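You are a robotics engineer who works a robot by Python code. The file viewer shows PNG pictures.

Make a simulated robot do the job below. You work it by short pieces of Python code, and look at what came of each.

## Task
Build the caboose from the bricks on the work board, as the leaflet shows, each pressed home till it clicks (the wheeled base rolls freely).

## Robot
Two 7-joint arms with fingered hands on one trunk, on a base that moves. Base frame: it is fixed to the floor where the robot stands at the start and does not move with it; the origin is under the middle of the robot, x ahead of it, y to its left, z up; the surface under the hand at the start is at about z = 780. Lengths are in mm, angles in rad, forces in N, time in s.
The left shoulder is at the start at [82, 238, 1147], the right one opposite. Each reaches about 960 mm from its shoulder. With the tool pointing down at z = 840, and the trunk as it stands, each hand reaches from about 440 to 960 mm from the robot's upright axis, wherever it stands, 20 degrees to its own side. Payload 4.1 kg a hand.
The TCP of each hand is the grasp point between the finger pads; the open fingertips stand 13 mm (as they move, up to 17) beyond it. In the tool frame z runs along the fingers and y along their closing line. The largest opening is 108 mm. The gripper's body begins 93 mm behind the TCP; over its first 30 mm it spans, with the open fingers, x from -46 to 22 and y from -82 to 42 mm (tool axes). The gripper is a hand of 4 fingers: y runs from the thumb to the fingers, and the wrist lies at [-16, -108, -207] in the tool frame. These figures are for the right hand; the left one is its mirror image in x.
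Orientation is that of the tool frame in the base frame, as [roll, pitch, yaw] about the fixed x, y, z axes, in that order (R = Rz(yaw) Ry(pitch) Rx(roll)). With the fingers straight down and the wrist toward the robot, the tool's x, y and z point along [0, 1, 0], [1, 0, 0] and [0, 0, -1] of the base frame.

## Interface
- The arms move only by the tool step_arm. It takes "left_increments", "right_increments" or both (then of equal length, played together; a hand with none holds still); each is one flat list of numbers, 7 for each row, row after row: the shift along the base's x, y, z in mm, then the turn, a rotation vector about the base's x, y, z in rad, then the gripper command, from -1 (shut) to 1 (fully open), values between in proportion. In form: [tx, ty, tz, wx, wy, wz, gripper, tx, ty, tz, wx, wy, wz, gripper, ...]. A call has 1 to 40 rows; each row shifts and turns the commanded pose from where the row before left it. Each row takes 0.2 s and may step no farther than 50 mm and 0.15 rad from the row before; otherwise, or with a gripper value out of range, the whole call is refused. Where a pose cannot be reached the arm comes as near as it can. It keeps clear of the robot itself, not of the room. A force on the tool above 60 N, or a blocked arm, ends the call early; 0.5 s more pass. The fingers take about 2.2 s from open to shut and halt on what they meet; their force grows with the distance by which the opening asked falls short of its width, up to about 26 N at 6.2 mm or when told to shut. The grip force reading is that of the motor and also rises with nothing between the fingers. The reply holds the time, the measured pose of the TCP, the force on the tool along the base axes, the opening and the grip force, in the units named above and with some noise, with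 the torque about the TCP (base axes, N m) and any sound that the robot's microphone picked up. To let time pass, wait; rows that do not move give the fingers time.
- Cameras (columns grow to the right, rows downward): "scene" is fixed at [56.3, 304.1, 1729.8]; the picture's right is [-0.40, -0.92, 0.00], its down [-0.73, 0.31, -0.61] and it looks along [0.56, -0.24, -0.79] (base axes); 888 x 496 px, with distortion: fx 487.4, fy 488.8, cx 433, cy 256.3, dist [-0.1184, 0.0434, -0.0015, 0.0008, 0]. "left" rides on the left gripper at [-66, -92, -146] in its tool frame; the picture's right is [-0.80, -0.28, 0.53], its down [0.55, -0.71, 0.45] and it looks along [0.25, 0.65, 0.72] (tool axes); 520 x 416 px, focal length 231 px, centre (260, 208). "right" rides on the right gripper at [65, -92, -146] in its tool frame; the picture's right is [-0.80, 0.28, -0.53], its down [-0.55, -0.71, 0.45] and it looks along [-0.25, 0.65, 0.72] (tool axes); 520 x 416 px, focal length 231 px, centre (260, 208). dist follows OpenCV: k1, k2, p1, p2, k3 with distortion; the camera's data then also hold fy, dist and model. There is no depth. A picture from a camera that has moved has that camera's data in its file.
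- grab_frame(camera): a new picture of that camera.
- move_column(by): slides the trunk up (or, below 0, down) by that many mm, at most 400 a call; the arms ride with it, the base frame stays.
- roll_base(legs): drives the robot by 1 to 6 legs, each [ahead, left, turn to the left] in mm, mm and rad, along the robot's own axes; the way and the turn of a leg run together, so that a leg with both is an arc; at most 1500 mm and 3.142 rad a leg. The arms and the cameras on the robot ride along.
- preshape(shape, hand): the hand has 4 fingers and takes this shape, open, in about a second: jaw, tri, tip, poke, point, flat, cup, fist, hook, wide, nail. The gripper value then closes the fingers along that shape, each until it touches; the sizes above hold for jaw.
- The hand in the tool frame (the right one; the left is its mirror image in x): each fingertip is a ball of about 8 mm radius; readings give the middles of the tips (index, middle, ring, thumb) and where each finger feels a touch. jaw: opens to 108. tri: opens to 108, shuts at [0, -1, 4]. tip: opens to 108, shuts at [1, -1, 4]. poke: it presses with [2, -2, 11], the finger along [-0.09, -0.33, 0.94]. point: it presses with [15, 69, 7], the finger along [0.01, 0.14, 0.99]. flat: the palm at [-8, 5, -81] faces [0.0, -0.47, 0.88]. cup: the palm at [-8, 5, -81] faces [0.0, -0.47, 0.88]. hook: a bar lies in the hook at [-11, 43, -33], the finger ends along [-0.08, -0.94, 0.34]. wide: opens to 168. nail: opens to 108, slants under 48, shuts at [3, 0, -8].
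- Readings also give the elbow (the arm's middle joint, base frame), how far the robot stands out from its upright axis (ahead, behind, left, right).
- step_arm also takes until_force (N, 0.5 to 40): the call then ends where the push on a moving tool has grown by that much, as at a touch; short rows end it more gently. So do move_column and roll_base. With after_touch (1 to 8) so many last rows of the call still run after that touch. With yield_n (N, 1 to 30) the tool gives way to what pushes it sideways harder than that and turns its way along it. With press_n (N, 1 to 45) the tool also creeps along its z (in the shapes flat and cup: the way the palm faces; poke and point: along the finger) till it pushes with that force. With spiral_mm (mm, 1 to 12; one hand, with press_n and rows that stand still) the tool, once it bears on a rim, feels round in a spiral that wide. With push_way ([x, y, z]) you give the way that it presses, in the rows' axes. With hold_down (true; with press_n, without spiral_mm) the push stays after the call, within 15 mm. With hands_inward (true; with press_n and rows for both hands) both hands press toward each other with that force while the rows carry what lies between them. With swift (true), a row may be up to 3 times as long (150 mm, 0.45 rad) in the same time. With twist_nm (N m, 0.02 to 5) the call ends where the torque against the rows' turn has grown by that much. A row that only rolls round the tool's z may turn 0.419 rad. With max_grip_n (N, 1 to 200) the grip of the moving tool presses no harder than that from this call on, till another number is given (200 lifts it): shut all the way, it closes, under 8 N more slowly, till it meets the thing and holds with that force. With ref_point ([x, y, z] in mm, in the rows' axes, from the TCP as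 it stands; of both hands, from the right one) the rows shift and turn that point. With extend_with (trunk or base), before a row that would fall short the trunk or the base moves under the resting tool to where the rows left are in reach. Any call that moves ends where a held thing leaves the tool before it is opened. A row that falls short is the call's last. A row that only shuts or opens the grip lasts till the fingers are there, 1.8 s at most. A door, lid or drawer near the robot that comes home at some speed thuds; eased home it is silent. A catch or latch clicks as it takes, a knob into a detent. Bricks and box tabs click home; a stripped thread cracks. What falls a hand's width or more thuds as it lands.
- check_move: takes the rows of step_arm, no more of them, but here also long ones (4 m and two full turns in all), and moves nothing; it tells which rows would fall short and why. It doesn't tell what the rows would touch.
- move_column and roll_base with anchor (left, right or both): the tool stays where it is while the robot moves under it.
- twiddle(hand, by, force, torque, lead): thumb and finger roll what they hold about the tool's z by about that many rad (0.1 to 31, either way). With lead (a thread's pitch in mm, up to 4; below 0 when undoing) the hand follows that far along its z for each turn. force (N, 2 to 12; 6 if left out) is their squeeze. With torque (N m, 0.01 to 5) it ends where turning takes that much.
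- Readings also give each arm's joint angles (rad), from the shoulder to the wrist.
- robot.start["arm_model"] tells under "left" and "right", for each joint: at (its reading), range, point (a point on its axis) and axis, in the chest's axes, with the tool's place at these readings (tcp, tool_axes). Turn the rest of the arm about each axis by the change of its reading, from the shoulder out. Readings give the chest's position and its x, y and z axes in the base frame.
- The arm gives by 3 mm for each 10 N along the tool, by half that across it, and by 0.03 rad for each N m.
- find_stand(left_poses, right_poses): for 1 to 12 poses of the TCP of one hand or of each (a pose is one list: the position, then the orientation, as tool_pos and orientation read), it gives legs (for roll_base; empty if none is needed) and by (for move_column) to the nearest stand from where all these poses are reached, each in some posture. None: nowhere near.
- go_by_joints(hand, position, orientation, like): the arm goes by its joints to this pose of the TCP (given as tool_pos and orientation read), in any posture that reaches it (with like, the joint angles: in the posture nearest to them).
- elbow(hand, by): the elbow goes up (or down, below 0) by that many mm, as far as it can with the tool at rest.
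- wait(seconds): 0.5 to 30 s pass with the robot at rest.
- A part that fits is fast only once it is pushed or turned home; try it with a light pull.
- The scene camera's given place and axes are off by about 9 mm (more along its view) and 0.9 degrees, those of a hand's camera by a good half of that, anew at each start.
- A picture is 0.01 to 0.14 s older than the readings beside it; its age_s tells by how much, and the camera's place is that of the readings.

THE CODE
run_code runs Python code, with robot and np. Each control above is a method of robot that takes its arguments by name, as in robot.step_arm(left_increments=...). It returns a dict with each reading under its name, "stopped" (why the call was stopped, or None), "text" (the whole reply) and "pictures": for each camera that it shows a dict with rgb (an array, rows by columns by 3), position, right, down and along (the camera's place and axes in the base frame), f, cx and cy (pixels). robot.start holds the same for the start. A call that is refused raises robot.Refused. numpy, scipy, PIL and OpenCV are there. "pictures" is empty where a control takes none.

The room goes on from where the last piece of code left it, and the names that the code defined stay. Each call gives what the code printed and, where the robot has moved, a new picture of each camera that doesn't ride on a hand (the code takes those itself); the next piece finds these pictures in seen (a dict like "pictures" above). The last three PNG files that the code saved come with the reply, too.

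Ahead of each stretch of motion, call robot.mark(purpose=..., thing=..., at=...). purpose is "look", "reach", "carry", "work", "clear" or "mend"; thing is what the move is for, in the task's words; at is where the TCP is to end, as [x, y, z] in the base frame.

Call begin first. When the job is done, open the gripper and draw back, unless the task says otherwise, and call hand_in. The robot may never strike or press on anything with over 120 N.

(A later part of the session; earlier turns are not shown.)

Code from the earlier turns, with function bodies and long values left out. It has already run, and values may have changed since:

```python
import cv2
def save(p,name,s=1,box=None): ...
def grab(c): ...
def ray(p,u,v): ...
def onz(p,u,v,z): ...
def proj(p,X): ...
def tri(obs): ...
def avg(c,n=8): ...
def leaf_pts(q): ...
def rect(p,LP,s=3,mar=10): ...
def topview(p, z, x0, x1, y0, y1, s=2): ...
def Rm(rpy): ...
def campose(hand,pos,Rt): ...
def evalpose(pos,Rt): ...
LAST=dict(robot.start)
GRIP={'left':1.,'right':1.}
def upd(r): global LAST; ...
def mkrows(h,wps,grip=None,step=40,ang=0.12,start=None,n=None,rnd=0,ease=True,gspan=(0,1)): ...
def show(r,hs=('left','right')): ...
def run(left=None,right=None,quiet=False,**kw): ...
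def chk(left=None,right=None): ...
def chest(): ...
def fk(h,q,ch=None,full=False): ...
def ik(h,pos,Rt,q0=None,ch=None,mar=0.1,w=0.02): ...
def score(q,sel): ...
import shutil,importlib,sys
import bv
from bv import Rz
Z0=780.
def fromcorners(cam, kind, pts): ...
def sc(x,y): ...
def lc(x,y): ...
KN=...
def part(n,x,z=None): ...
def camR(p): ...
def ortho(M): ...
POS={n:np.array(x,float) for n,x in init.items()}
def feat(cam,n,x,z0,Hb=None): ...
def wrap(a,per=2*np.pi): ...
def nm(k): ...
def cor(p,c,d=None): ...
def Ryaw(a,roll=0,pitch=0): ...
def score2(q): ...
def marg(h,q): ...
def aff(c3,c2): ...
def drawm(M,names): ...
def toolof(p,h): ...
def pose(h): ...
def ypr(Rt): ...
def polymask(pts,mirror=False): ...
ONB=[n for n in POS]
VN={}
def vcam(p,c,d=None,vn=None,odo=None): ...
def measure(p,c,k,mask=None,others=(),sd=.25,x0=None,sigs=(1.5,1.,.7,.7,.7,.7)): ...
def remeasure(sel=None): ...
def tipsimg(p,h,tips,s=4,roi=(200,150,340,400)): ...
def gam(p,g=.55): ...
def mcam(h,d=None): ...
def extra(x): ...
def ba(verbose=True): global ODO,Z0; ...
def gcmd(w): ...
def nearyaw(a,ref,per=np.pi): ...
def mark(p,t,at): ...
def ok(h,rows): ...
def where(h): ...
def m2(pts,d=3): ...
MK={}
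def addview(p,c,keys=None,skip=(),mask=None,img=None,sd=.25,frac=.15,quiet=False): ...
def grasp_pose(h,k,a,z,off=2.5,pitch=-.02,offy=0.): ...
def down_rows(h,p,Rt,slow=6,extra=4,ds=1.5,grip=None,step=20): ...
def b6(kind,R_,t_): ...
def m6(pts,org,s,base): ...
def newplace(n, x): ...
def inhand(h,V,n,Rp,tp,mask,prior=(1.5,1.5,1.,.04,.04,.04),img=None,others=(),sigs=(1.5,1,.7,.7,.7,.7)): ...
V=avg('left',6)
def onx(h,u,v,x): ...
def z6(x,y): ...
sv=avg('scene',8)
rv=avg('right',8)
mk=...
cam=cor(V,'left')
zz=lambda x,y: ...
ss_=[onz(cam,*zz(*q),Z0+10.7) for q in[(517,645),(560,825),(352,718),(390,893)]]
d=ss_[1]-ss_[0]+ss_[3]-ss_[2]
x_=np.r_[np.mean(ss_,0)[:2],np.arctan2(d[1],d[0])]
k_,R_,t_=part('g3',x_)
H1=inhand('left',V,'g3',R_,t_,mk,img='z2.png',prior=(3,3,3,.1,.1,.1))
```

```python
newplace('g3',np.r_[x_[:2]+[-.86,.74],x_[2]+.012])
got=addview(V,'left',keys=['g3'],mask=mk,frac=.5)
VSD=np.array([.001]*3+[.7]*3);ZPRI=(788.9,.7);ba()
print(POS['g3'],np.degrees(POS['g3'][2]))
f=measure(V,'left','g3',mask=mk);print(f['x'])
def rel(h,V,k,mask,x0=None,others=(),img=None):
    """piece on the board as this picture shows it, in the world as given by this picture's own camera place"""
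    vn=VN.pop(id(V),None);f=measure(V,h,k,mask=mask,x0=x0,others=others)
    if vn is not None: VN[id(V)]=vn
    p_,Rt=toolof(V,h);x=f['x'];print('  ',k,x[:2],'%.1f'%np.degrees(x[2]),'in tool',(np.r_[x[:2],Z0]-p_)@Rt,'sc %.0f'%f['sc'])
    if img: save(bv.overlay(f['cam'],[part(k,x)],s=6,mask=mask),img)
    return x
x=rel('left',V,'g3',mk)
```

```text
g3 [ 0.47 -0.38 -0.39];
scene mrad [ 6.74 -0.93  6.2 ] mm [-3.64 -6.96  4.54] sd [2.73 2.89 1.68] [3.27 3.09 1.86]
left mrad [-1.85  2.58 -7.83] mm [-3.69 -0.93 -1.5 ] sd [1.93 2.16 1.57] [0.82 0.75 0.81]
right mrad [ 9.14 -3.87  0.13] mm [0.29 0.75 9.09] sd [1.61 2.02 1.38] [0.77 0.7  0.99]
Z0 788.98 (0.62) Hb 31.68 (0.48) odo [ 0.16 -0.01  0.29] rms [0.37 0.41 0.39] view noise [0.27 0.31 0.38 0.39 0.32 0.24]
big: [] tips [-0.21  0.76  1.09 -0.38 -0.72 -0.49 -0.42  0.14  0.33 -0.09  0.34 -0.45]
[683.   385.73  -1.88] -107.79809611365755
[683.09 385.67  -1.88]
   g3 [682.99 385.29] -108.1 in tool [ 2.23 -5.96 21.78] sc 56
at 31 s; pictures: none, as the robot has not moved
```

```python
def pose2(h):
    p,Rt=pose(h);return (p+np.array(LAST[h+'_tool_pos']))/2,Rt
def studgrip(h,x,ref,z,row=0.,per=np.pi,pitch=-.005):
    """x: piece pose; the piece's groove at 'row' mm (to the left of its centre) lies between the two fingers"""
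    sg=1 if h=='left' else -1
    ax=nearyaw(x[2],ref,per);Rt=Ryaw(ax-sg*.075,pitch=pitch)
    p=np.r_[x[:2],0]+Rz(ax)@np.array([0,row,0])+Rt[:,0]*1.6*sg;p[2]=z
    return p,Rt
gp,gR=studgrip('left',x,1.2,805.8)
p0,R0_=pose('left');print(gp,ypr(gR))
r0=np.array([[0,0,4,0,0,0,gcmd(44)],[0,0,3,0,0,0,gcmd(54)],[0,0,0,0,0,0,gcmd(66)]]);GRIP['left']=gcmd(66)
r1=mkrows('left',[(gp+[0,0,9],gR),(gp+[0,0,2],gR)],start=(p0+[0,0,7-1.3],R0_),n=6,ease=False)
mark('mend','grey 2x4 plate',gp)
r=run(left=np.r_[r0,r1],max_grip_n=8);where('left')
V=avg('left',6);x=rel('left',V,'g3',MK['left',80]|MK['left',64],x0=x);save(tipsimg(gam(V,.7),'left',LAST['left_fingertips'],s=6,roi=(210,180,340,350)),'z1.png')
```

```text
[681.51 385.9  805.8 ] [67.62  0.   -0.29]
t 34.0 stopped: None
  left pos [679.9, 388.8, 809.0] ori [-3.141, -0.002, 2.748] F [-1.9, 0.4, 8.1] T [-0.31, 0.17, -0.02] w 65.8 gf 0.2
   left joints allow a turn about the tool's z of : [1.745, -0.873]
  cam-tool [680.27 387.08 808.13] ypr [67.52  0.12  0.13] tips [[-9.0, 40.5, 3.7], [9.2, 40.5, 3.3], [27.1, -6.8, -60.0], [4.4, -42.0, 2.9]] q [0.878, 1.107, -1.162, 1.957, 0.737, -1.763, 2.21]
   g3 [685.72 387.57] -115.2 in tool [-4.89  2.58 19.14] sc 46
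at 34 s; pictures: scene, z1.png
```

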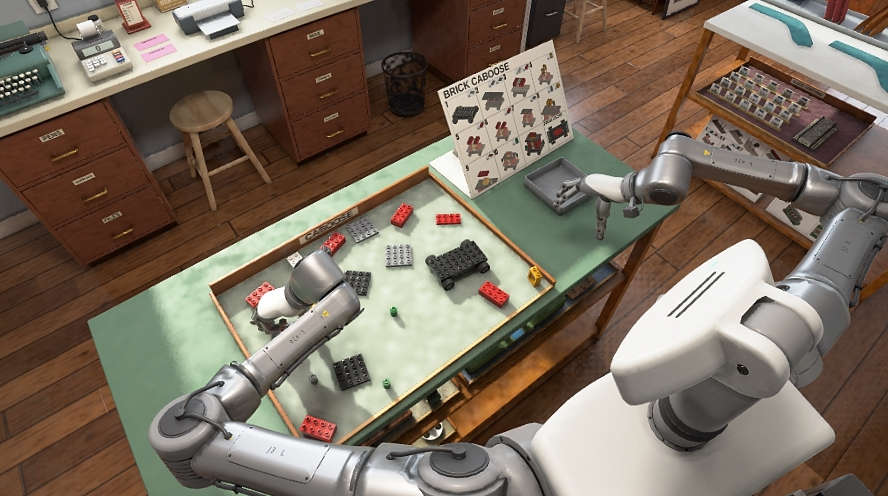

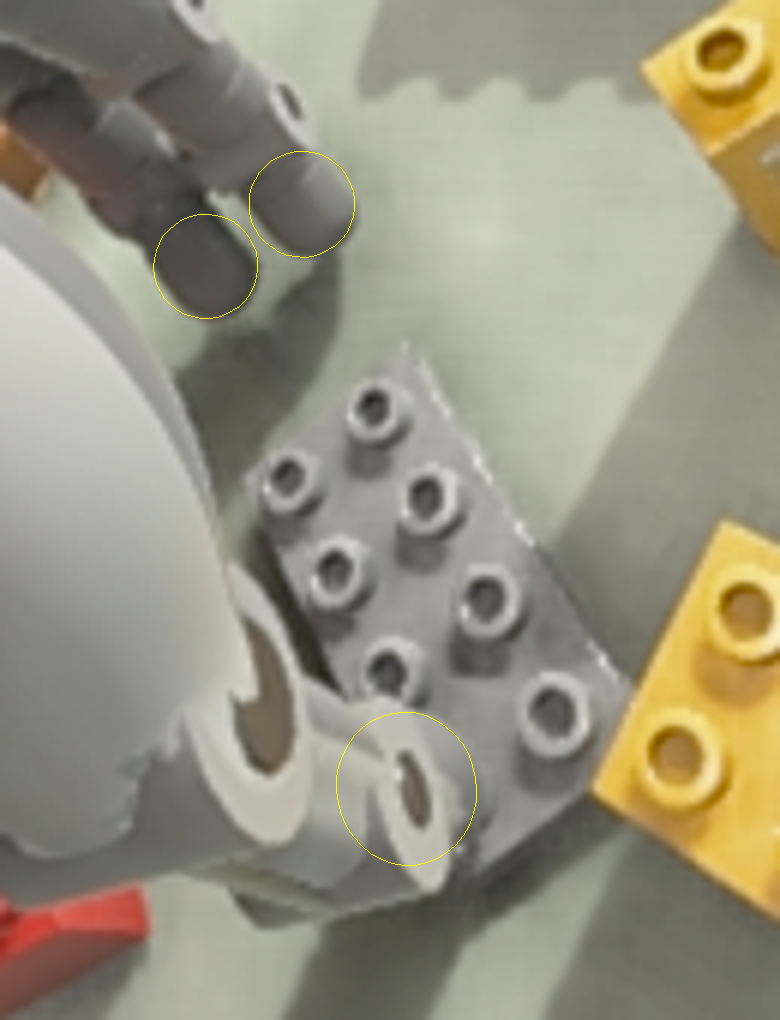

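```python
mk=MK['left',80]|MK['left',64]
cam=cor(V,'left')
ss_=[onz(cam,*z6(*q),Z0+10.7) for q in[(427,495),(487,598),(335,570),(388,668)]]
d=ss_[1]-ss_[0]+ss_[3]-ss_[2];x_=np.r_[np.mean(ss_,0)[:2],np.arctan2(d[1],d[0])];print(x_)
xy=rel('left',V,'y',mk);print(POS['y'])
x=rel('left',V,'g3',mk,x0=x_,others=[part('y',xy)],img='z1.png')
def layout(extra=(),box=(400,950,-220,520),s=1.6,pts=()):
    im=np.full((int((box[1]-box[0])*s),int((box[3]-box[2])*s),3),230,np.uint8)
    T=lambda X:np.stack([(box[3]-X[...,1])*s,(box[1]-X[...,0])*s],-1).round().astype(np.int32)
    for n in ONB:
        nx,ny,h=bv.KIND[KN[n]];c=np.array([[-1,-1],[1,-1],[1,1],[-1,1]])*[nx*8,ny*8]@Rz(POS[n][2])[:2,:2].T+POS[n][:2]
        cv2.polylines(im,[T(c)],True,(0,0,0),1);cv2.putText(im,n,tuple(T(POS[n][:2]).tolist()),0,.45,(200,0,0))
    for X,r_ in pts: cv2.circle(im,tuple(T(np.array(X)).tolist()),int(r_*s),(0,0,255),1)
    return im
newplace('g3',x)
gp,gR=studgrip('left',x,1.2,805.8);print(gp,ypr(gR))
save(layout(box=(560,820,260,520),s=3,pts=[(gp+gR@np.array(t),8.5) for t in LAST['left_fingertips'][:2]+LAST['left_fingertips'][3:]]+[(gp+gR@np.array([4.4,-49,-19]),11)]),'z2.png')
```

```text
[675.5  369.44  -1.8 ]
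   y [693.98 324.58] -78.1 in tool [-36.61 -52.46  19.2 ] sc 68
[694.91 325.38  -1.42]
   g3 [675.13 369.55] -103.7 in tool [ -2.   -18.12  19.19] sc 45
[673.61 370.05 805.8 ] [72.03  0.   -0.29]
at 34 s; pictures: z1.png, z2.png
```

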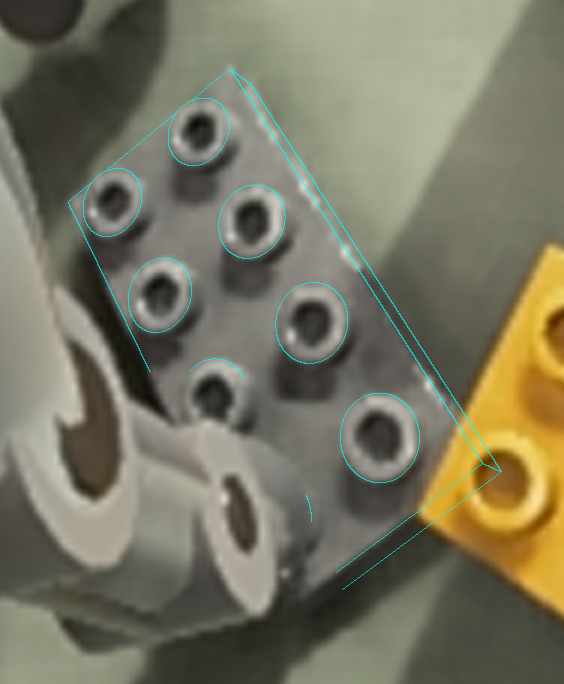

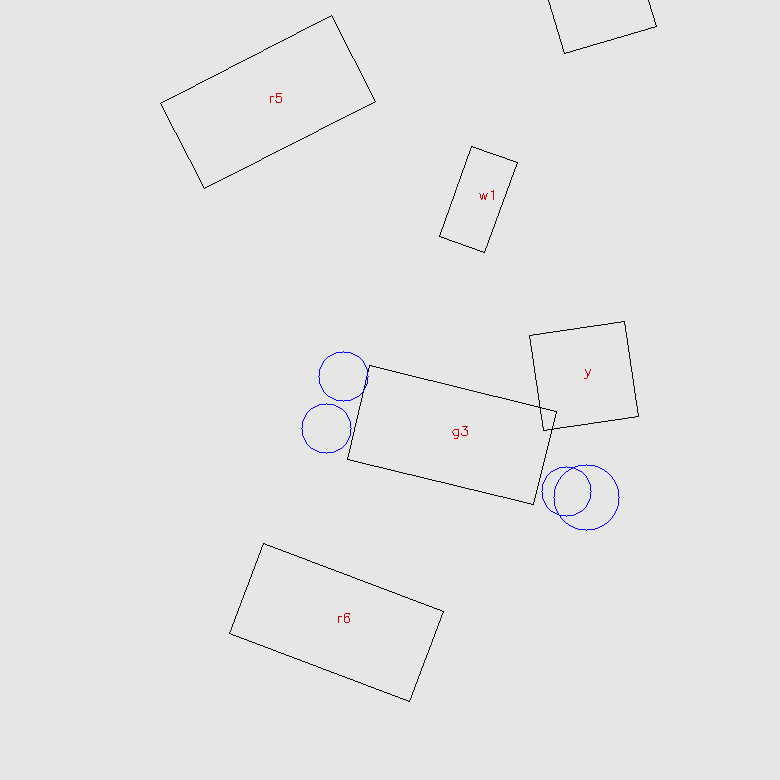

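```python
gp=gp+gR[:,1]*0.7
p0,R0_=pose2('left');pc=p0-[0,0,2.6]
rows=mkrows('left',[(np.r_[p0[:2],820],R0_),(np.r_[gp[:2],821],gR),(np.r_[gp[:2],809],gR)],start=(pc,R0_),grip=gcmd(71),n=9,ease=False,gspan=(.3,.45))
r=run(left=rows);where('left')
V=avg('left',6)
cam=cor(V,'left')
x=rel('left',V,'g3',mk,x0=x,others=[part('y',xy)],img='z2.png');save(tipsimg(gam(V,.7),'left',LAST['left_fingertips'],s=6,roi=(210,180,380,380)),'z1.png')
```

```text
t 36.2 stopped: None
  left pos [674.6, 370.7, 808.8] ori [3.122, 0.005, 2.827] F [-0.8, -0.1, 0.2] T [0.02, 0.02, -0.04] w 71.3 gf 0.1
   left joints allow a turn about the tool's z of : [1.92, -0.698]
  cam-tool [673.92 369.64 808.03] ypr [72.01 -0.2  -1.14] tips [[-9.9, 42.8, 5.2], [8.9, 43.4, 4.5], [27.1, -6.8, -60.0], [5.4, -43.0, 3.2]] q [0.88, 1.051, -1.152, 1.969, 0.742, -1.868, 2.309]
   g3 [673.57 370.1 ] -102.8 in tool [ 0.54 -0.05 19.06] sc 53
at 36 s; pictures: scene, z2.png, z1.png
```

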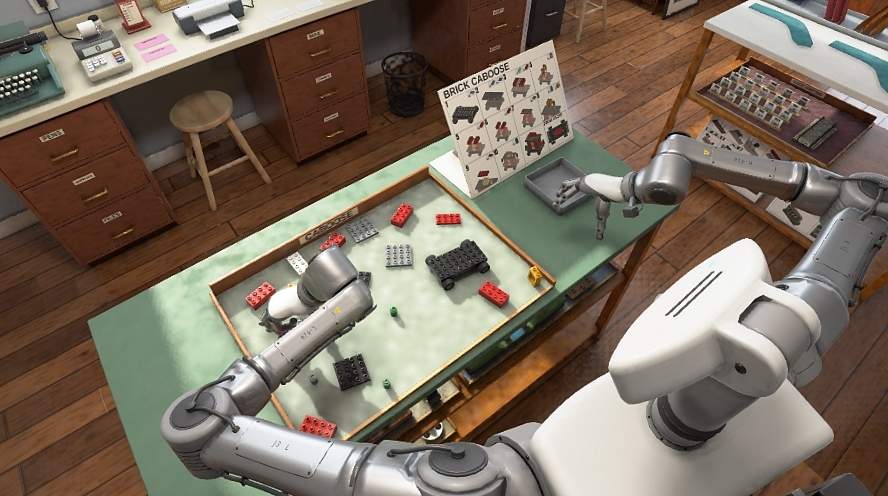

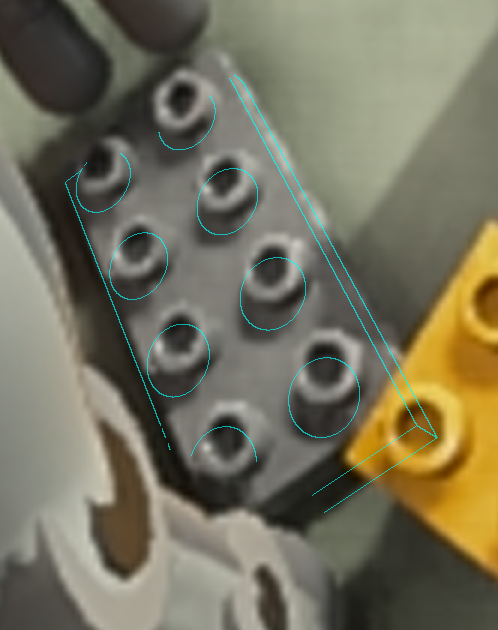

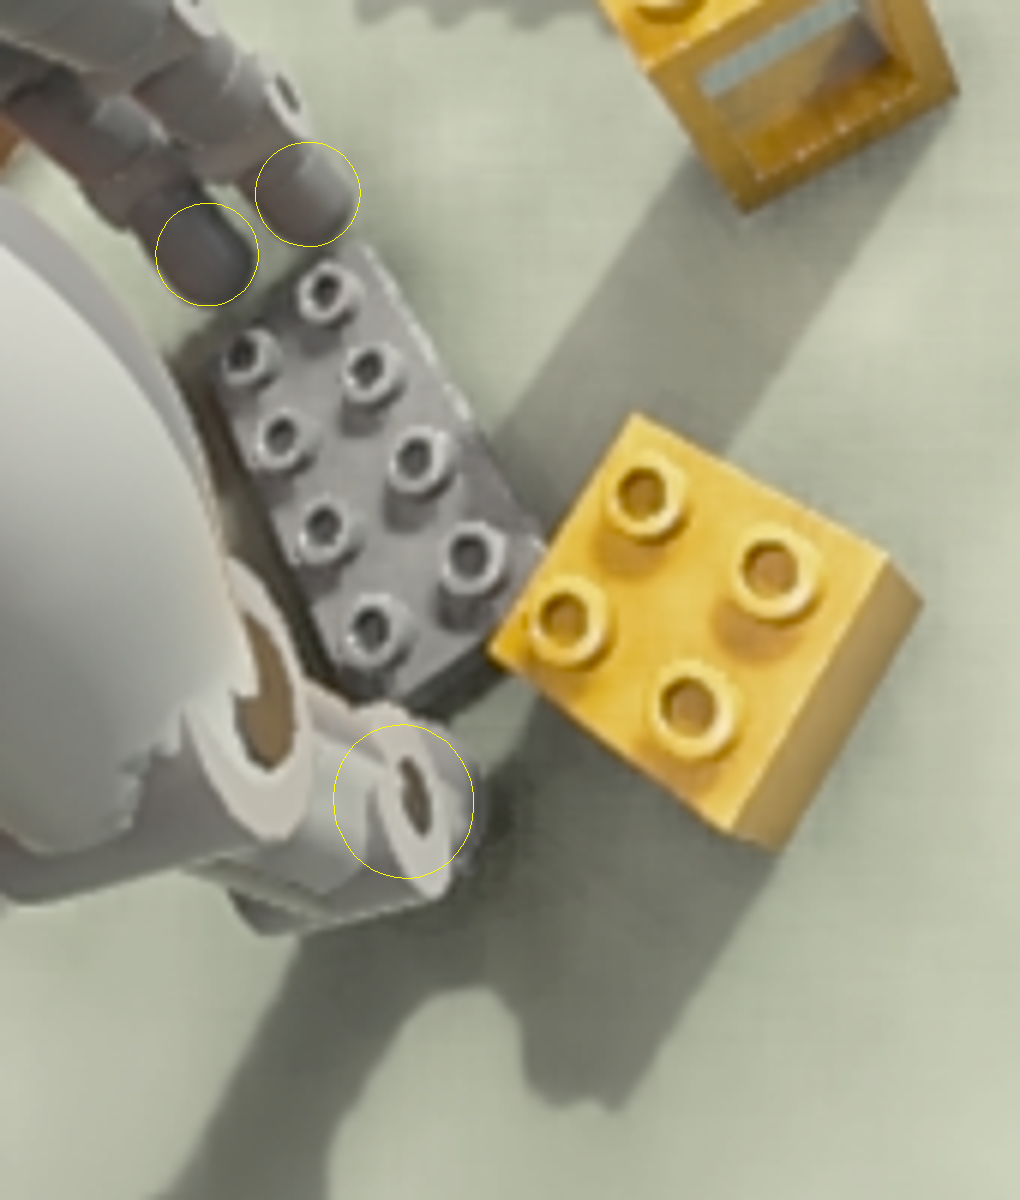

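```python
open('bv.py','a').write(r'''
def coarse(cam,parts,others=(),mask=None,Rg=8):
    """best whole-pixel shift of the drawn parts against the picture"""
    Hh,Ww=cam['rgb'].shape[:2];roi=roi_of(cam,parts,8);vw=View(cam,roi,2);n=len(parts)
    st=vw.render(list(others),id0=n) if len(others) else None
    Z,Lb=vw.render(parts,st);Lo=np.where(Lb>=32*n,-1,Lb)
    labs,cn=np.unique(Lo,return_counts=True);labs=np.r_[-1,labs[(labs>=0)&(cn>16)]]
    if len(labs)<2: return np.zeros(2),0,0
    C=vw.cover(Lo,labs,.8);own=C[1:].sum(0);sel=cv2.dilate((own>.3).astype(np.uint8),np.ones((3,3),np.uint8))>0
    A=np.stack([c-cv2.GaussianBlur(c,(0,0),2.5) for c in C[1:]],-1)[sel]
    I=np.sqrt(cam['rgb'].astype(np.float32)+10);I=I-cv2.GaussianBlur(I,(0,0),2.5)
    P=Rg+1;I=np.pad(I,((P,P),(P,P),(0,0)));M=np.pad(np.ones((Hh,Ww),bool) if mask is None else mask==0,P)
    yy,xx=np.nonzero(sel);yy=yy+roi[1]+P;xx=xx+roi[0]+P;S=np.zeros((2*Rg+1,2*Rg+1))
    for dv in range(-Rg,Rg+1):
        for du in range(-Rg,Rg+1):
            m=M[yy+dv,xx+du]
            if m.sum()<30: continue
            Y=I[yy+dv,xx+du][m];a=A[m];b=a.T@Y
            S[dv+Rg,du+Rg]=(b*np.linalg.solve(a.T@a+.05*np.eye(a.shape[1]),b)).sum()/(Y*Y).sum()*min(1,m.sum()/(.8*M[yy,xx].sum()+1))
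    j,i=np.unravel_index(S.argmax(),S.shape);S2=S.copy();S2[max(0,j-2):j+3,max(0,i-2):i+3]=0
    return np.array([i-Rg,j-Rg],float),S.max(),S2.max()
''')
Gs=dict(bv.G);importlib.reload(bv);bv.G.update(Gs)
def shift3(cam,X,duv):
    u=bv.proj(cam,X)[0]+duv;return onz(cam,u[0],u[1],X[2])-X
def rel(h,V,k,mask,x0=None,others=(),img=None,Rg=7):
    cam=cor(V,h);n=nm(k);x0=np.array(POS[k] if x0 is None else x0,float)
    d,s1,s2=bv.coarse(cam,[part(n,x0)],others,mask,Rg);x0[:2]+=shift3(cam,np.r_[x0[:2],Z0+bv.height(KN[n])],d)[:2]
    vn=VN.pop(id(V),None);f=measure(V,h,k,mask=mask,x0=x0,others=others,sigs=(1.,.8,.7,.7,.7,.7))
    if vn is not None: VN[id(V)]=vn
    x=f['x'];print('  ',k,x[:2],'%.1f'%np.degrees(x[2]),'coarse',d,'%.2f/%.2f'%(s1,s2),'sc %.0f'%f['sc'],end=' ')
    if h!='scene': p_,Rt=toolof(V,h);print('in tool',(np.r_[x[:2],Z0]-p_)@Rt,end='')
    print()
    if img: save(bv.overlay(f['cam'],[part(n,x)],s=6,mask=mask),img)
    return x
xy=rel('left',V,'y',mk,x0=xy,img='z1.png',Rg=12)
x=rel('left',V,'g3',mk,x0=x,others=[part('y',xy)],img='z2.png')
gp,gR=studgrip('left',x,1.2,805.8);p0,R0_=pose('left');print(gp,p0,(gp-p0)@R0_,ypr(gR))
```

```text
Traceback (most recent call last):
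  File "code49", line 24, in <module>
    Gs=dict(bv.G);importlib.reload(bv);bv.G.update(Gs)
                  ~~~~~~~~~~~~~~~~^^^^
ImportError: module bv not in sys.modules
at 36 s; pictures: none, as the robot has not moved
```

```python
def reloadbv():
    Gs=dict(bv.G);exec(open('bv.py').read(),bv.__dict__);bv.G.update(Gs)
reloadbv()
def shift3(cam,X,duv):
    u=bv.proj(cam,X)[0]+duv;return onz(cam,u[0],u[1],X[2])-X
def rel(h,V,k,mask,x0=None,others=(),img=None,Rg=7):
    cam=cor(V,h);n=nm(k);x0=np.array(POS[k] if x0 is None else x0,float)
    d,s1,s2=bv.coarse(cam,[part(n,x0)],others,mask,Rg);x0[:2]+=shift3(cam,np.r_[x0[:2],Z0+bv.height(KN[n])],d)[:2]
    vn=VN.pop(id(V),None);f=measure(V,h,k,mask=mask,x0=x0,others=others,sigs=(1.,.8,.7,.7,.7,.7))
    if vn is not None: VN[id(V)]=vn
    x=f['x'];print('  ',k,x[:2],'%.1f'%np.degrees(x[2]),'coarse',d,'%.2f/%.2f'%(s1,s2),'sc %.0f'%f['sc'],end=' ')
    if h!='scene': p_,Rt=toolof(V,h);print('in tool',(np.r_[x[:2],Z0]-p_)@Rt,end='')
    print()
    if img: save(bv.overlay(f['cam'],[part(n,x)],s=6,mask=mask),img)
    return x
xy=rel('left',V,'y',mk,x0=xy,img='z1.png',Rg=12)
x=rel('left',V,'g3',mk,x0=x,others=[part('y',xy)],img='z2.png')
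gp,gR=studgrip('left',x,1.2,805.8);p0,R0_=pose('left');print(gp,p0,(gp-p0)@R0_,ypr(gR))
```

```text
y [693.93 321.52] -77.2 coarse [4. 3.] 0.46/0.28 sc 30 in tool [-33.83 -39.97  18.38]
   g3 [675.52 373.01] -100.9 coarse [ 0. -4.] 0.43/0.27 sc 49 in tool [-0.42  3.31 19.13]
[673.98 373.42 805.8 ] [673.92 369.64 808.03] [1.12 3.57 2.3 ] [74.83  0.   -0.29]
at 36 s; pictures: z1.png, z2.png
```

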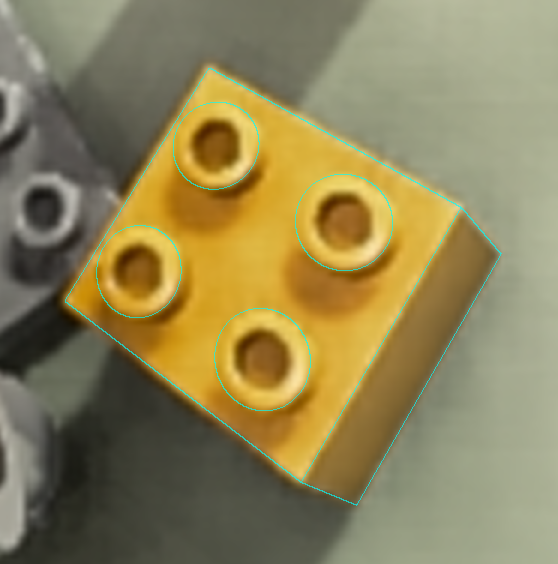

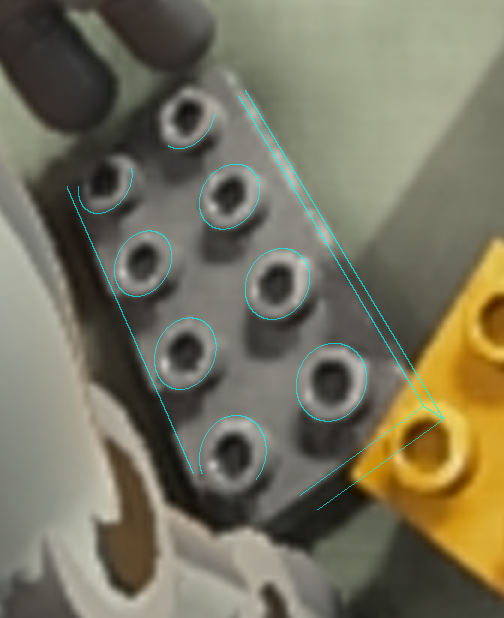

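```python
newplace('y',xy);POS['g3']=x
tp=np.r_[gp[:2],p0[2]-2.8]
rows=mkrows('left',[(tp,gR)],n=2,ease=False);g=GRIP['left']
r=run(left=np.r_[rows,[[0,0,0,0,0,0,g]],[[0,0,0,0,0,0,-1]]*4],max_grip_n=8);where('left')
V=avg('left',6);save(tipsimg(gam(V,.7),'left',LAST['left_fingertips'],s=6,roi=(210,180,380,380)),'z1.png')
x=rel('left',V,'g3',MK['left',64],x0=x,others=[part('y',xy)],img='z2.png')
```

```text
t 38.5 stopped: None
  left pos [676.0, 372.8, 809.0] ori [3.139, 0.003, 2.877] F [1.1, 0.6, 10.6] T [-0.09, -0.02, 0.05] w 45.5 gf 7.5
   left_mean force : [0.6, 0.3, 3.49]
   right_mean force : [0.1, -0.01, -0.07]
   left joints allow a turn about the tool's z of : [1.92, -0.698]
  cam-tool [675.22 371.46 807.7 ] ypr [74.95 -0.14 -0.16] tips [[-8.6, 28.2, 3.4], [10.6, 30.1, 3.4], [27.1, -6.8, -60.0], [3.1, -31.7, 3.0]] q [0.878, 1.045, -1.131, 1.946, 0.773, -1.881, 2.332]
   g3 [672.92 368.18] -105.7 coarse [1. 6.] 0.12/0.10 sc 66 in tool [ 1.4  -3.82 18.71]
at 38 s; pictures: scene, z1.png, z2.png
```

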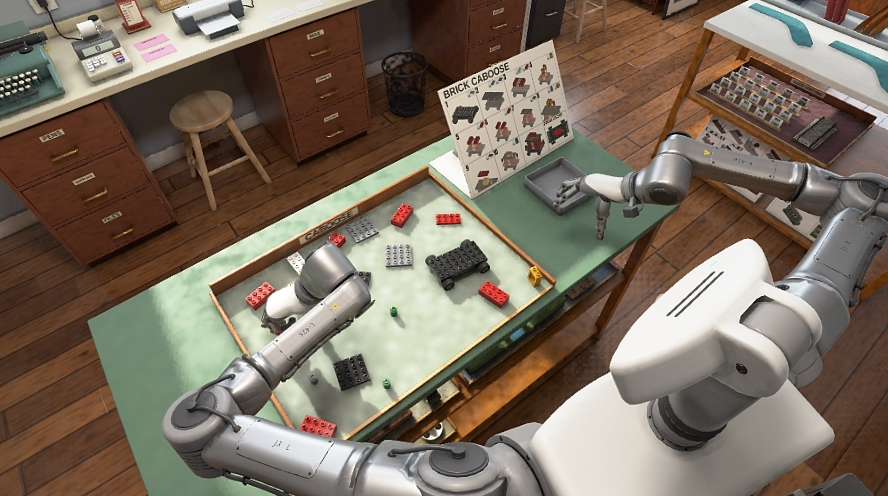

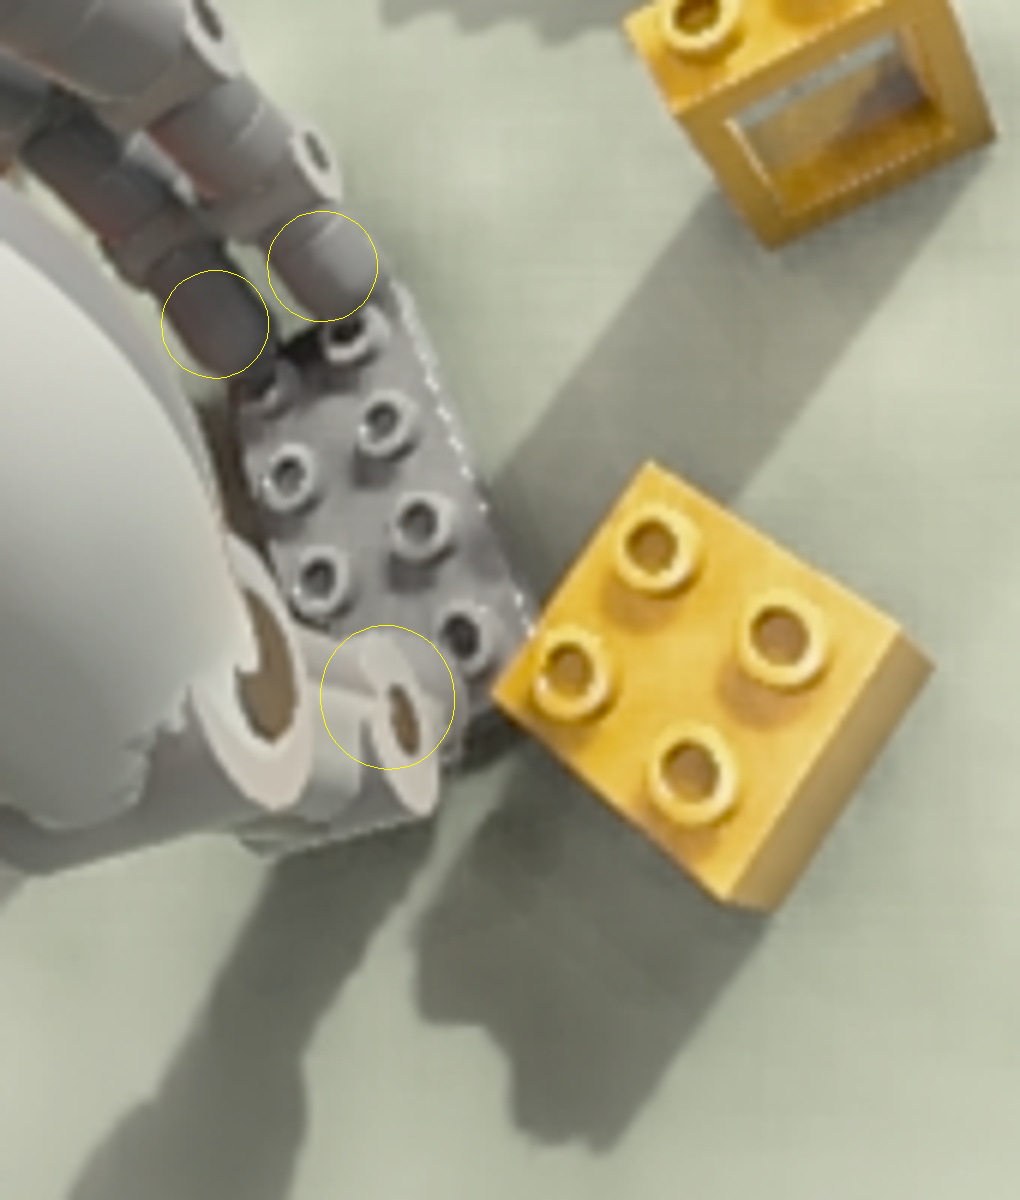

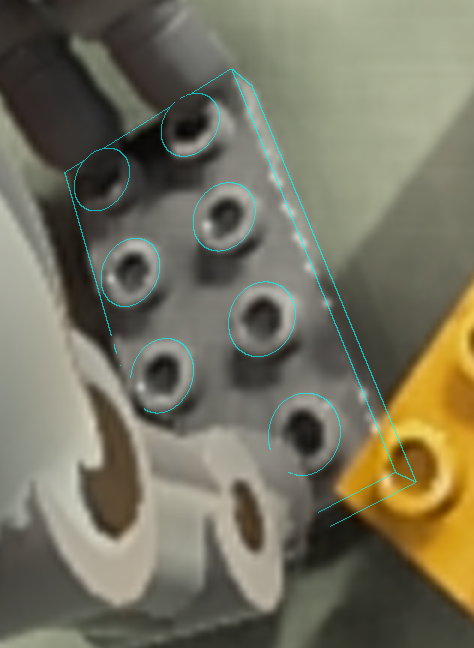

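```python
mark('carry','grey 2x4 plate',[684,-23,845])
r=run(left=[[0,0,2.5,0,0,0,-1]]*5);where('left')
V=avg('left',6);save(tipsimg(gam(V,.7),'left',LAST['left_fingertips'],s=6,roi=(210,180,380,380)),'z1.png')
```

```text
t 39.8 stopped: stopped in row 5 (left hand): the held thing left the tool; the commanded pose is now the measured one
  left pos [674.4, 373.5, 814.6] ori [3.139, 0.001, 2.876] F [0.2, 0.4, -0.3] T [-0.01, 0.01, -0.02] w 12.1 gf 0.1
   left joints allow a turn about the tool's z of : [1.92, -0.698]
   stopped in row 5 (left hand) : the held thing left the tool; the commanded pose is now the measured one
  cam-tool [674.43 371.73 813.26] ypr [74.93  0.08 -0.16] tips [[-9.0, 12.5, 5.4], [8.6, 13.7, 4.5], [27.1, -6.8, -60.0], [0.1, -15.9, 3.0]] q [0.901, 1.059, -1.143, 1.958, 0.798, -1.883, 2.337]
at 40 s; pictures: scene, z1.png
```

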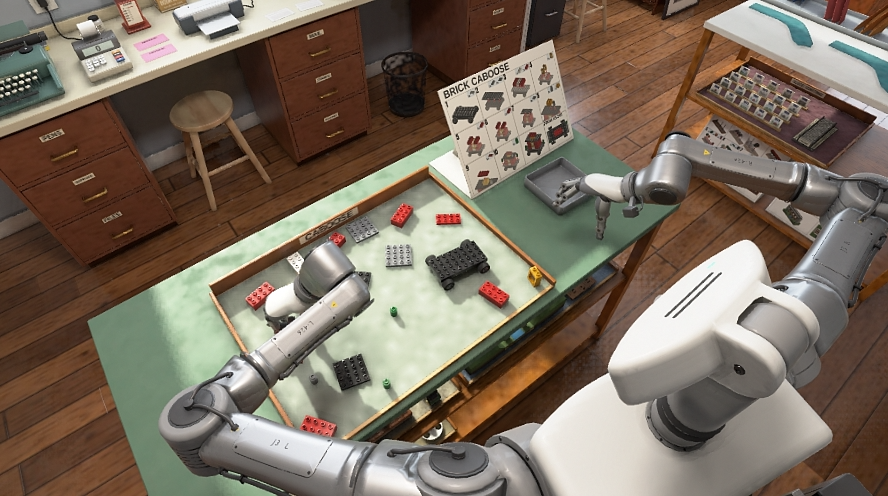

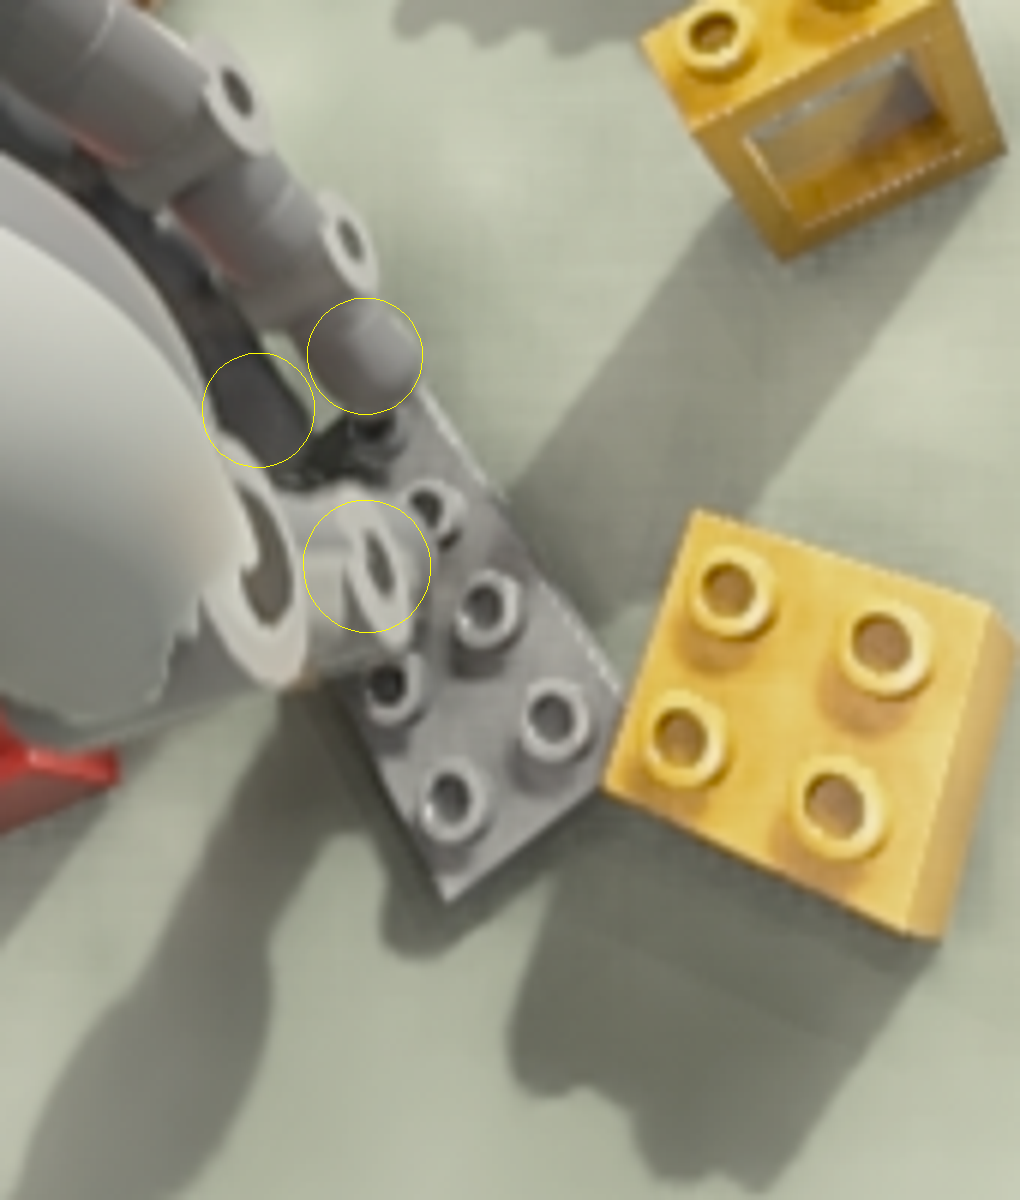

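```python
mark('mend','grey 2x4 plate',[670,358,850])
r=run(left=[[0,0,12,0,0,0,gcmd(12)],[-2,-6,15,0,0,0,gcmd(12)],[-2,-6,10,0,0,0,gcmd(12)]],quiet=True)
r=upd(robot.preshape(shape='nail',hand='left'));GRIP['left']=1.;show(r,['left']);where('left')
V=avg('left',6);ims=[tipsimg(gam(V,.7),'left',LAST['left_fingertips'],s=3,roi=(170,140,400,400))]
r=run(left=[[0,0,0,0,0,0,gcmd(66)]]*4);where('left')
V2=avg('left',6);ims.append(tipsimg(gam(V2,.7),'left',LAST['left_fingertips'],s=3,roi=(170,140,400,400)))
save(bv.tile(ims),'z1.png');save(gam(V2,.7),'z2.png',6,(210,180,380,380))
```

```text
t 41.9 stopped: None
  left pos [673.0, 362.3, 851.2] ori [3.139, 0.001, 2.876] F [0.3, -0.1, -0.2] T [-0.02, -0.02, -0.01] w 98.9 gf 0.1
  cam-tool [672.34 361.04 851.84] ypr [74.79  0.12 -0.12] tips [[-1.7, 61.4, 3.0], [10.0, -5.1, -47.5], [27.1, -6.8, -60.0], [7.0, -60.6, 1.4]] q [1.035, 1.11, -1.225, 2.025, 0.92, -1.894, 2.402]
t 43.8 stopped: None
  left pos [672.7, 363.0, 852.0] ori [3.139, 0.001, 2.876] F [-0.3, 0.1, -0.2] T [-0.01, 0.01, -0.01] w 66.9 gf 0.0
   left_mean force : [0.15, 0.14, 0.13]
   right_mean force : [-0.09, -0.13, -0.08]
   left joints allow a turn about the tool's z of : [1.92, -0.698]
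  cam-tool [672.36 361.04 851.73] ypr [74.78  0.13 -0.11] tips [[-0.1, 39.6, 1.8], [9.9, -4.5, -50.7], [27.1, -6.8, -60.0], [4.1, -41.1, 1.2]] q [1.035, 1.11, -1.225, 2.025, 0.92, -1.894, 2.402]
at 44 s; pictures: scene, z1.png, z2.png
```

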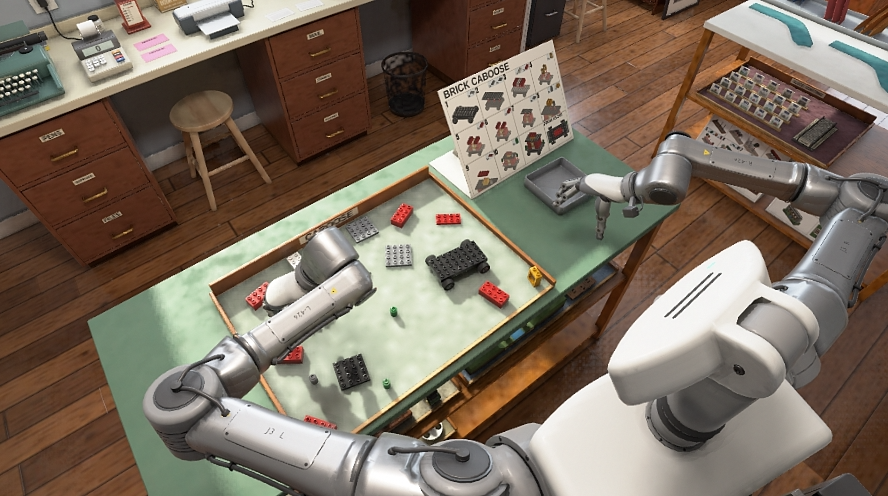

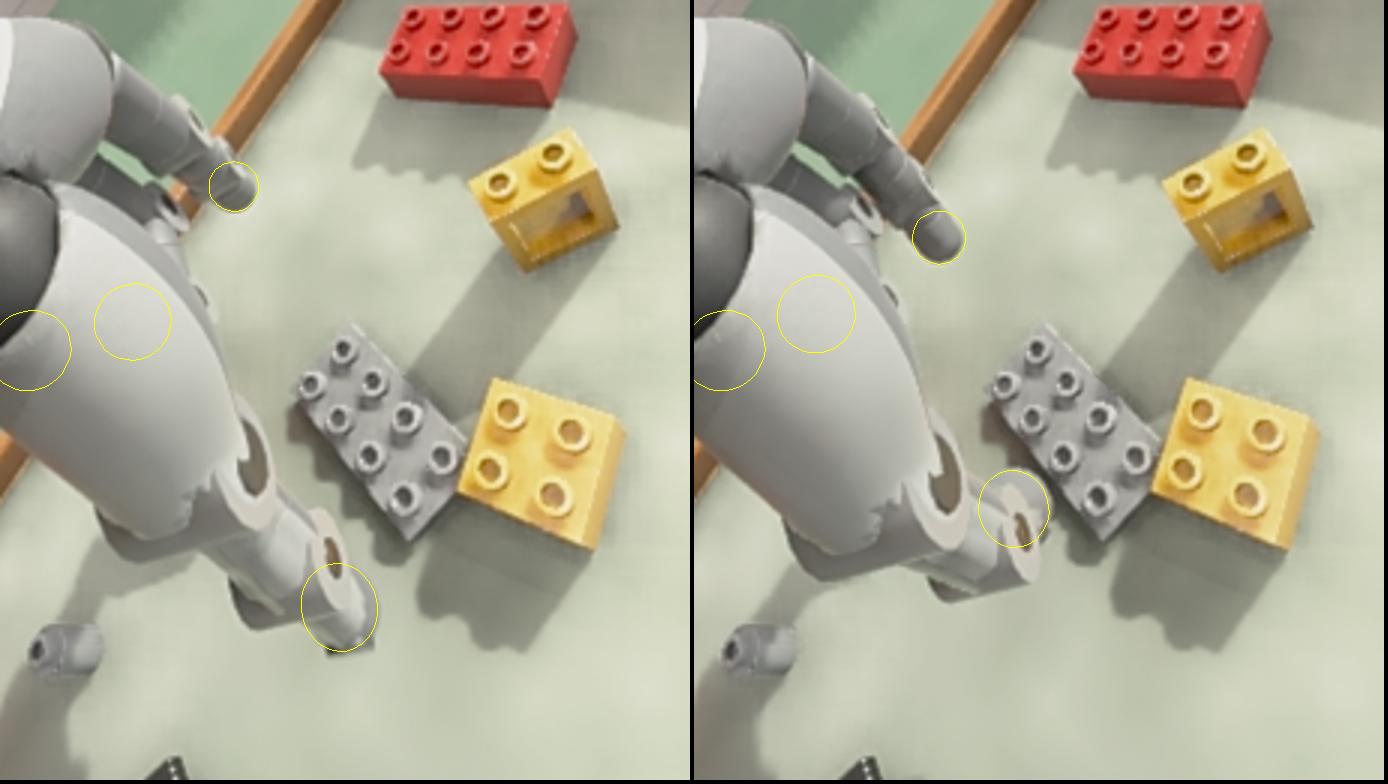

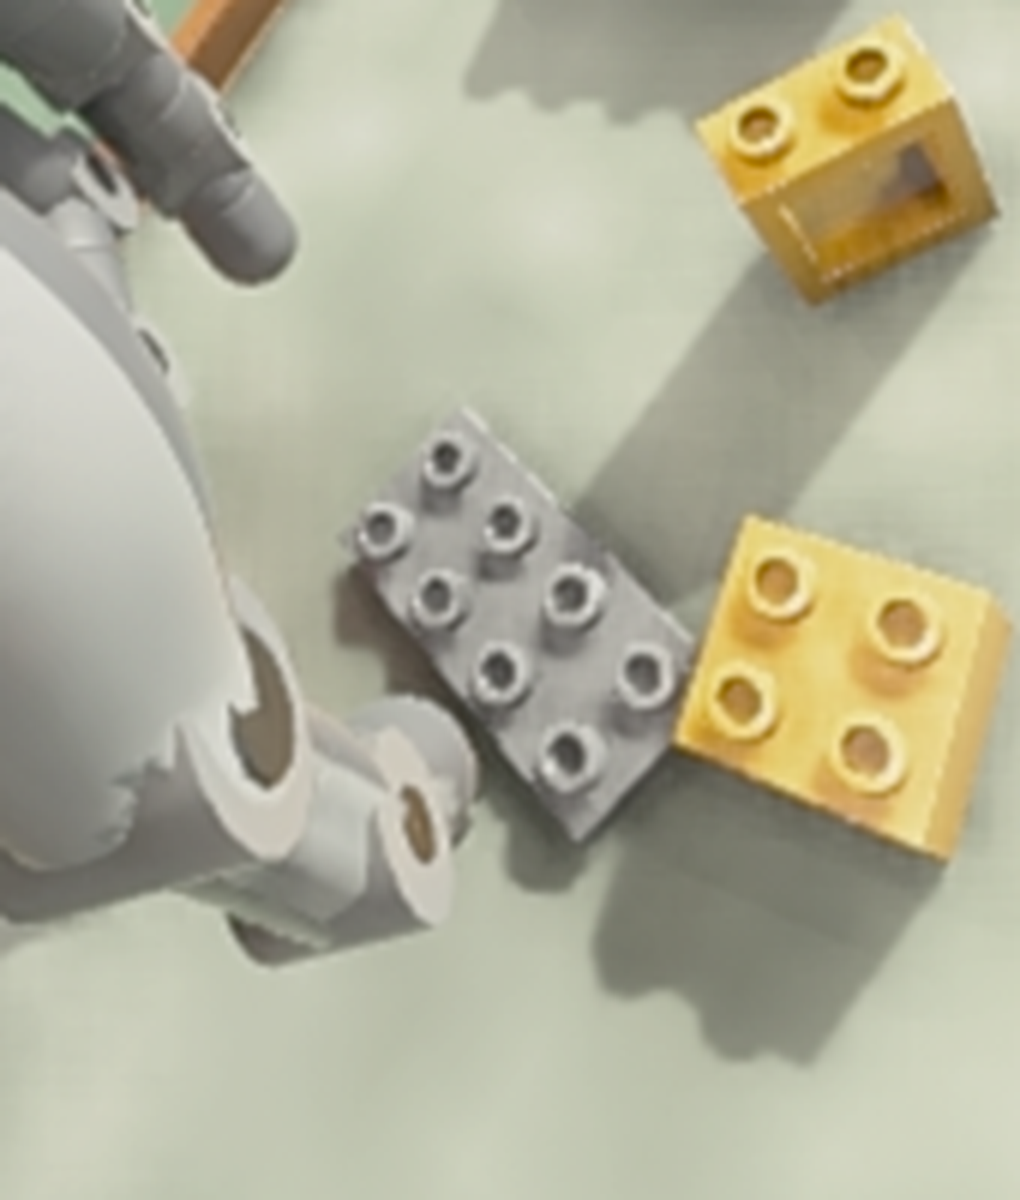

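```python
print('nail67 index DIP',onx('left',*z6(228,125),-10.5),'PIP',onx('left',*z6(140,10),-14),'tip',onx('left',*z6(245,232),-0.1))
print('nail67 thumb IP',onx('left',*z6(418,825),-6),'MCP',onx('left',*z6(265,735),-6))
# nail edge of the open thumb
for h,c1,c2,x0 in(('left',(294.0,356.6),(277.8,359.0),6.9),('right',(225.4,368.6),(242.8,371.5),-6.6)):
    c=mcam(h)
    for xm in (x0-1.5,x0,x0+1.5):
        m=onx(h,*((np.array(c1)+c2)/2),xm);a_=onz(c,*c1,m[2]);b_=onz(c,*c2,m[2]);print(h,m,a_,b_)
save(gam(V,.7),'z1.png',12,(255,300,315,370));save(gam(V2,.7),'z2.png',10,(225,180,305,350))
MK['left','n66']=m6([(0,0),(150,0),(240,130),(302,230),(290,275),(245,290),(200,260),(165,220),(135,240),(200,420),(235,570),(310,700),(345,720),(400,690),(460,720),(482,780),(470,840),(450,900),(435,930),(270,972),(180,900),(0,920)],(210,180),6,m2([(0,425),(150,365),(340,290),(400,300),(440,360),(420,600),(395,625),(315,545),(130,745),(110,832),(0,832)]))
cam=cor(V2,'left')
def fromstuds(cam,pts,h):
    ss_=[onz(cam,*q,Z0+h+4.3) for q in pts];d=ss_[1]-ss_[0]+ss_[3]-ss_[2];return np.r_[np.mean(ss_,0)[:2],np.arctan2(d[1],d[0])]
xy=rel('left',V2,'y',MK['left','n66'],x0=fromstuds(cam,[z6(*q) for q in[(778,587),(902,630),(742,703),(866,752)]],19.2))
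x=rel('left',V2,'g3',MK['left','n66'],x0=fromstuds(cam,[z6(*q) for q in[(507,524),(573,596),(437,597),(499,672)]],6.4),others=[part('y',xy)])
newplace('y',xy);newplace('g3',x)
got=addview(V2,'left',mask=MK['left','n66'],img='z3.png',frac=.2)
```

```text
nail67 index DIP [-10.5   41.99 -17.35] PIP [-14.    44.14 -41.36] tip [-0.1  39.23  0.57]
nail67 thumb IP [ -6.   -53.23 -20.54] MCP [ -6.   -48.34 -44.9 ]
left [  5.4  -70.21  -4.16] [  0.25 -71.33  -4.16] [ 10.71 -69.05  -4.16]
left [  6.9  -69.75  -0.99] [  1.64 -70.9   -0.99] [ 12.32 -68.57  -0.99]
left [  8.4  -69.3    2.18] [  3.02 -70.47   2.18] [ 13.94 -68.09   2.18]
right [ -8.1  -69.21   3.79] [ -2.69 -70.29   3.79] [-13.68 -68.09   3.79]
right [ -6.6  -69.57   0.75] [ -1.3  -70.64   0.75] [-12.06 -68.48   0.75]
right [ -5.1  -69.94  -2.29] [  0.08 -70.98  -2.29] [-10.45 -68.87  -2.29]
   y [699.32 312.12] -61.9 coarse [ 0. -1.] 0.59/0.22 sc 30 in tool [-39.   -40.25  62.59]
   g3 [669.72 354.16] -86.7 coarse [0. 0.] 0.50/0.30 sc 42 in tool [ 0.61 -7.46 62.74]
   w [-1.66 -1.23  0.14];   r5 [-0.8  -1.37 -0.18];   g3 [-0.02  0.01  0.06];   y [ 0.01 -0.01  0.  ];   w1 [-0.86 -1.13 -0.61];   ch [-1.55 -1.08 -0.  ];
at 44 s; pictures: z1.png, z2.png, z3.png
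```

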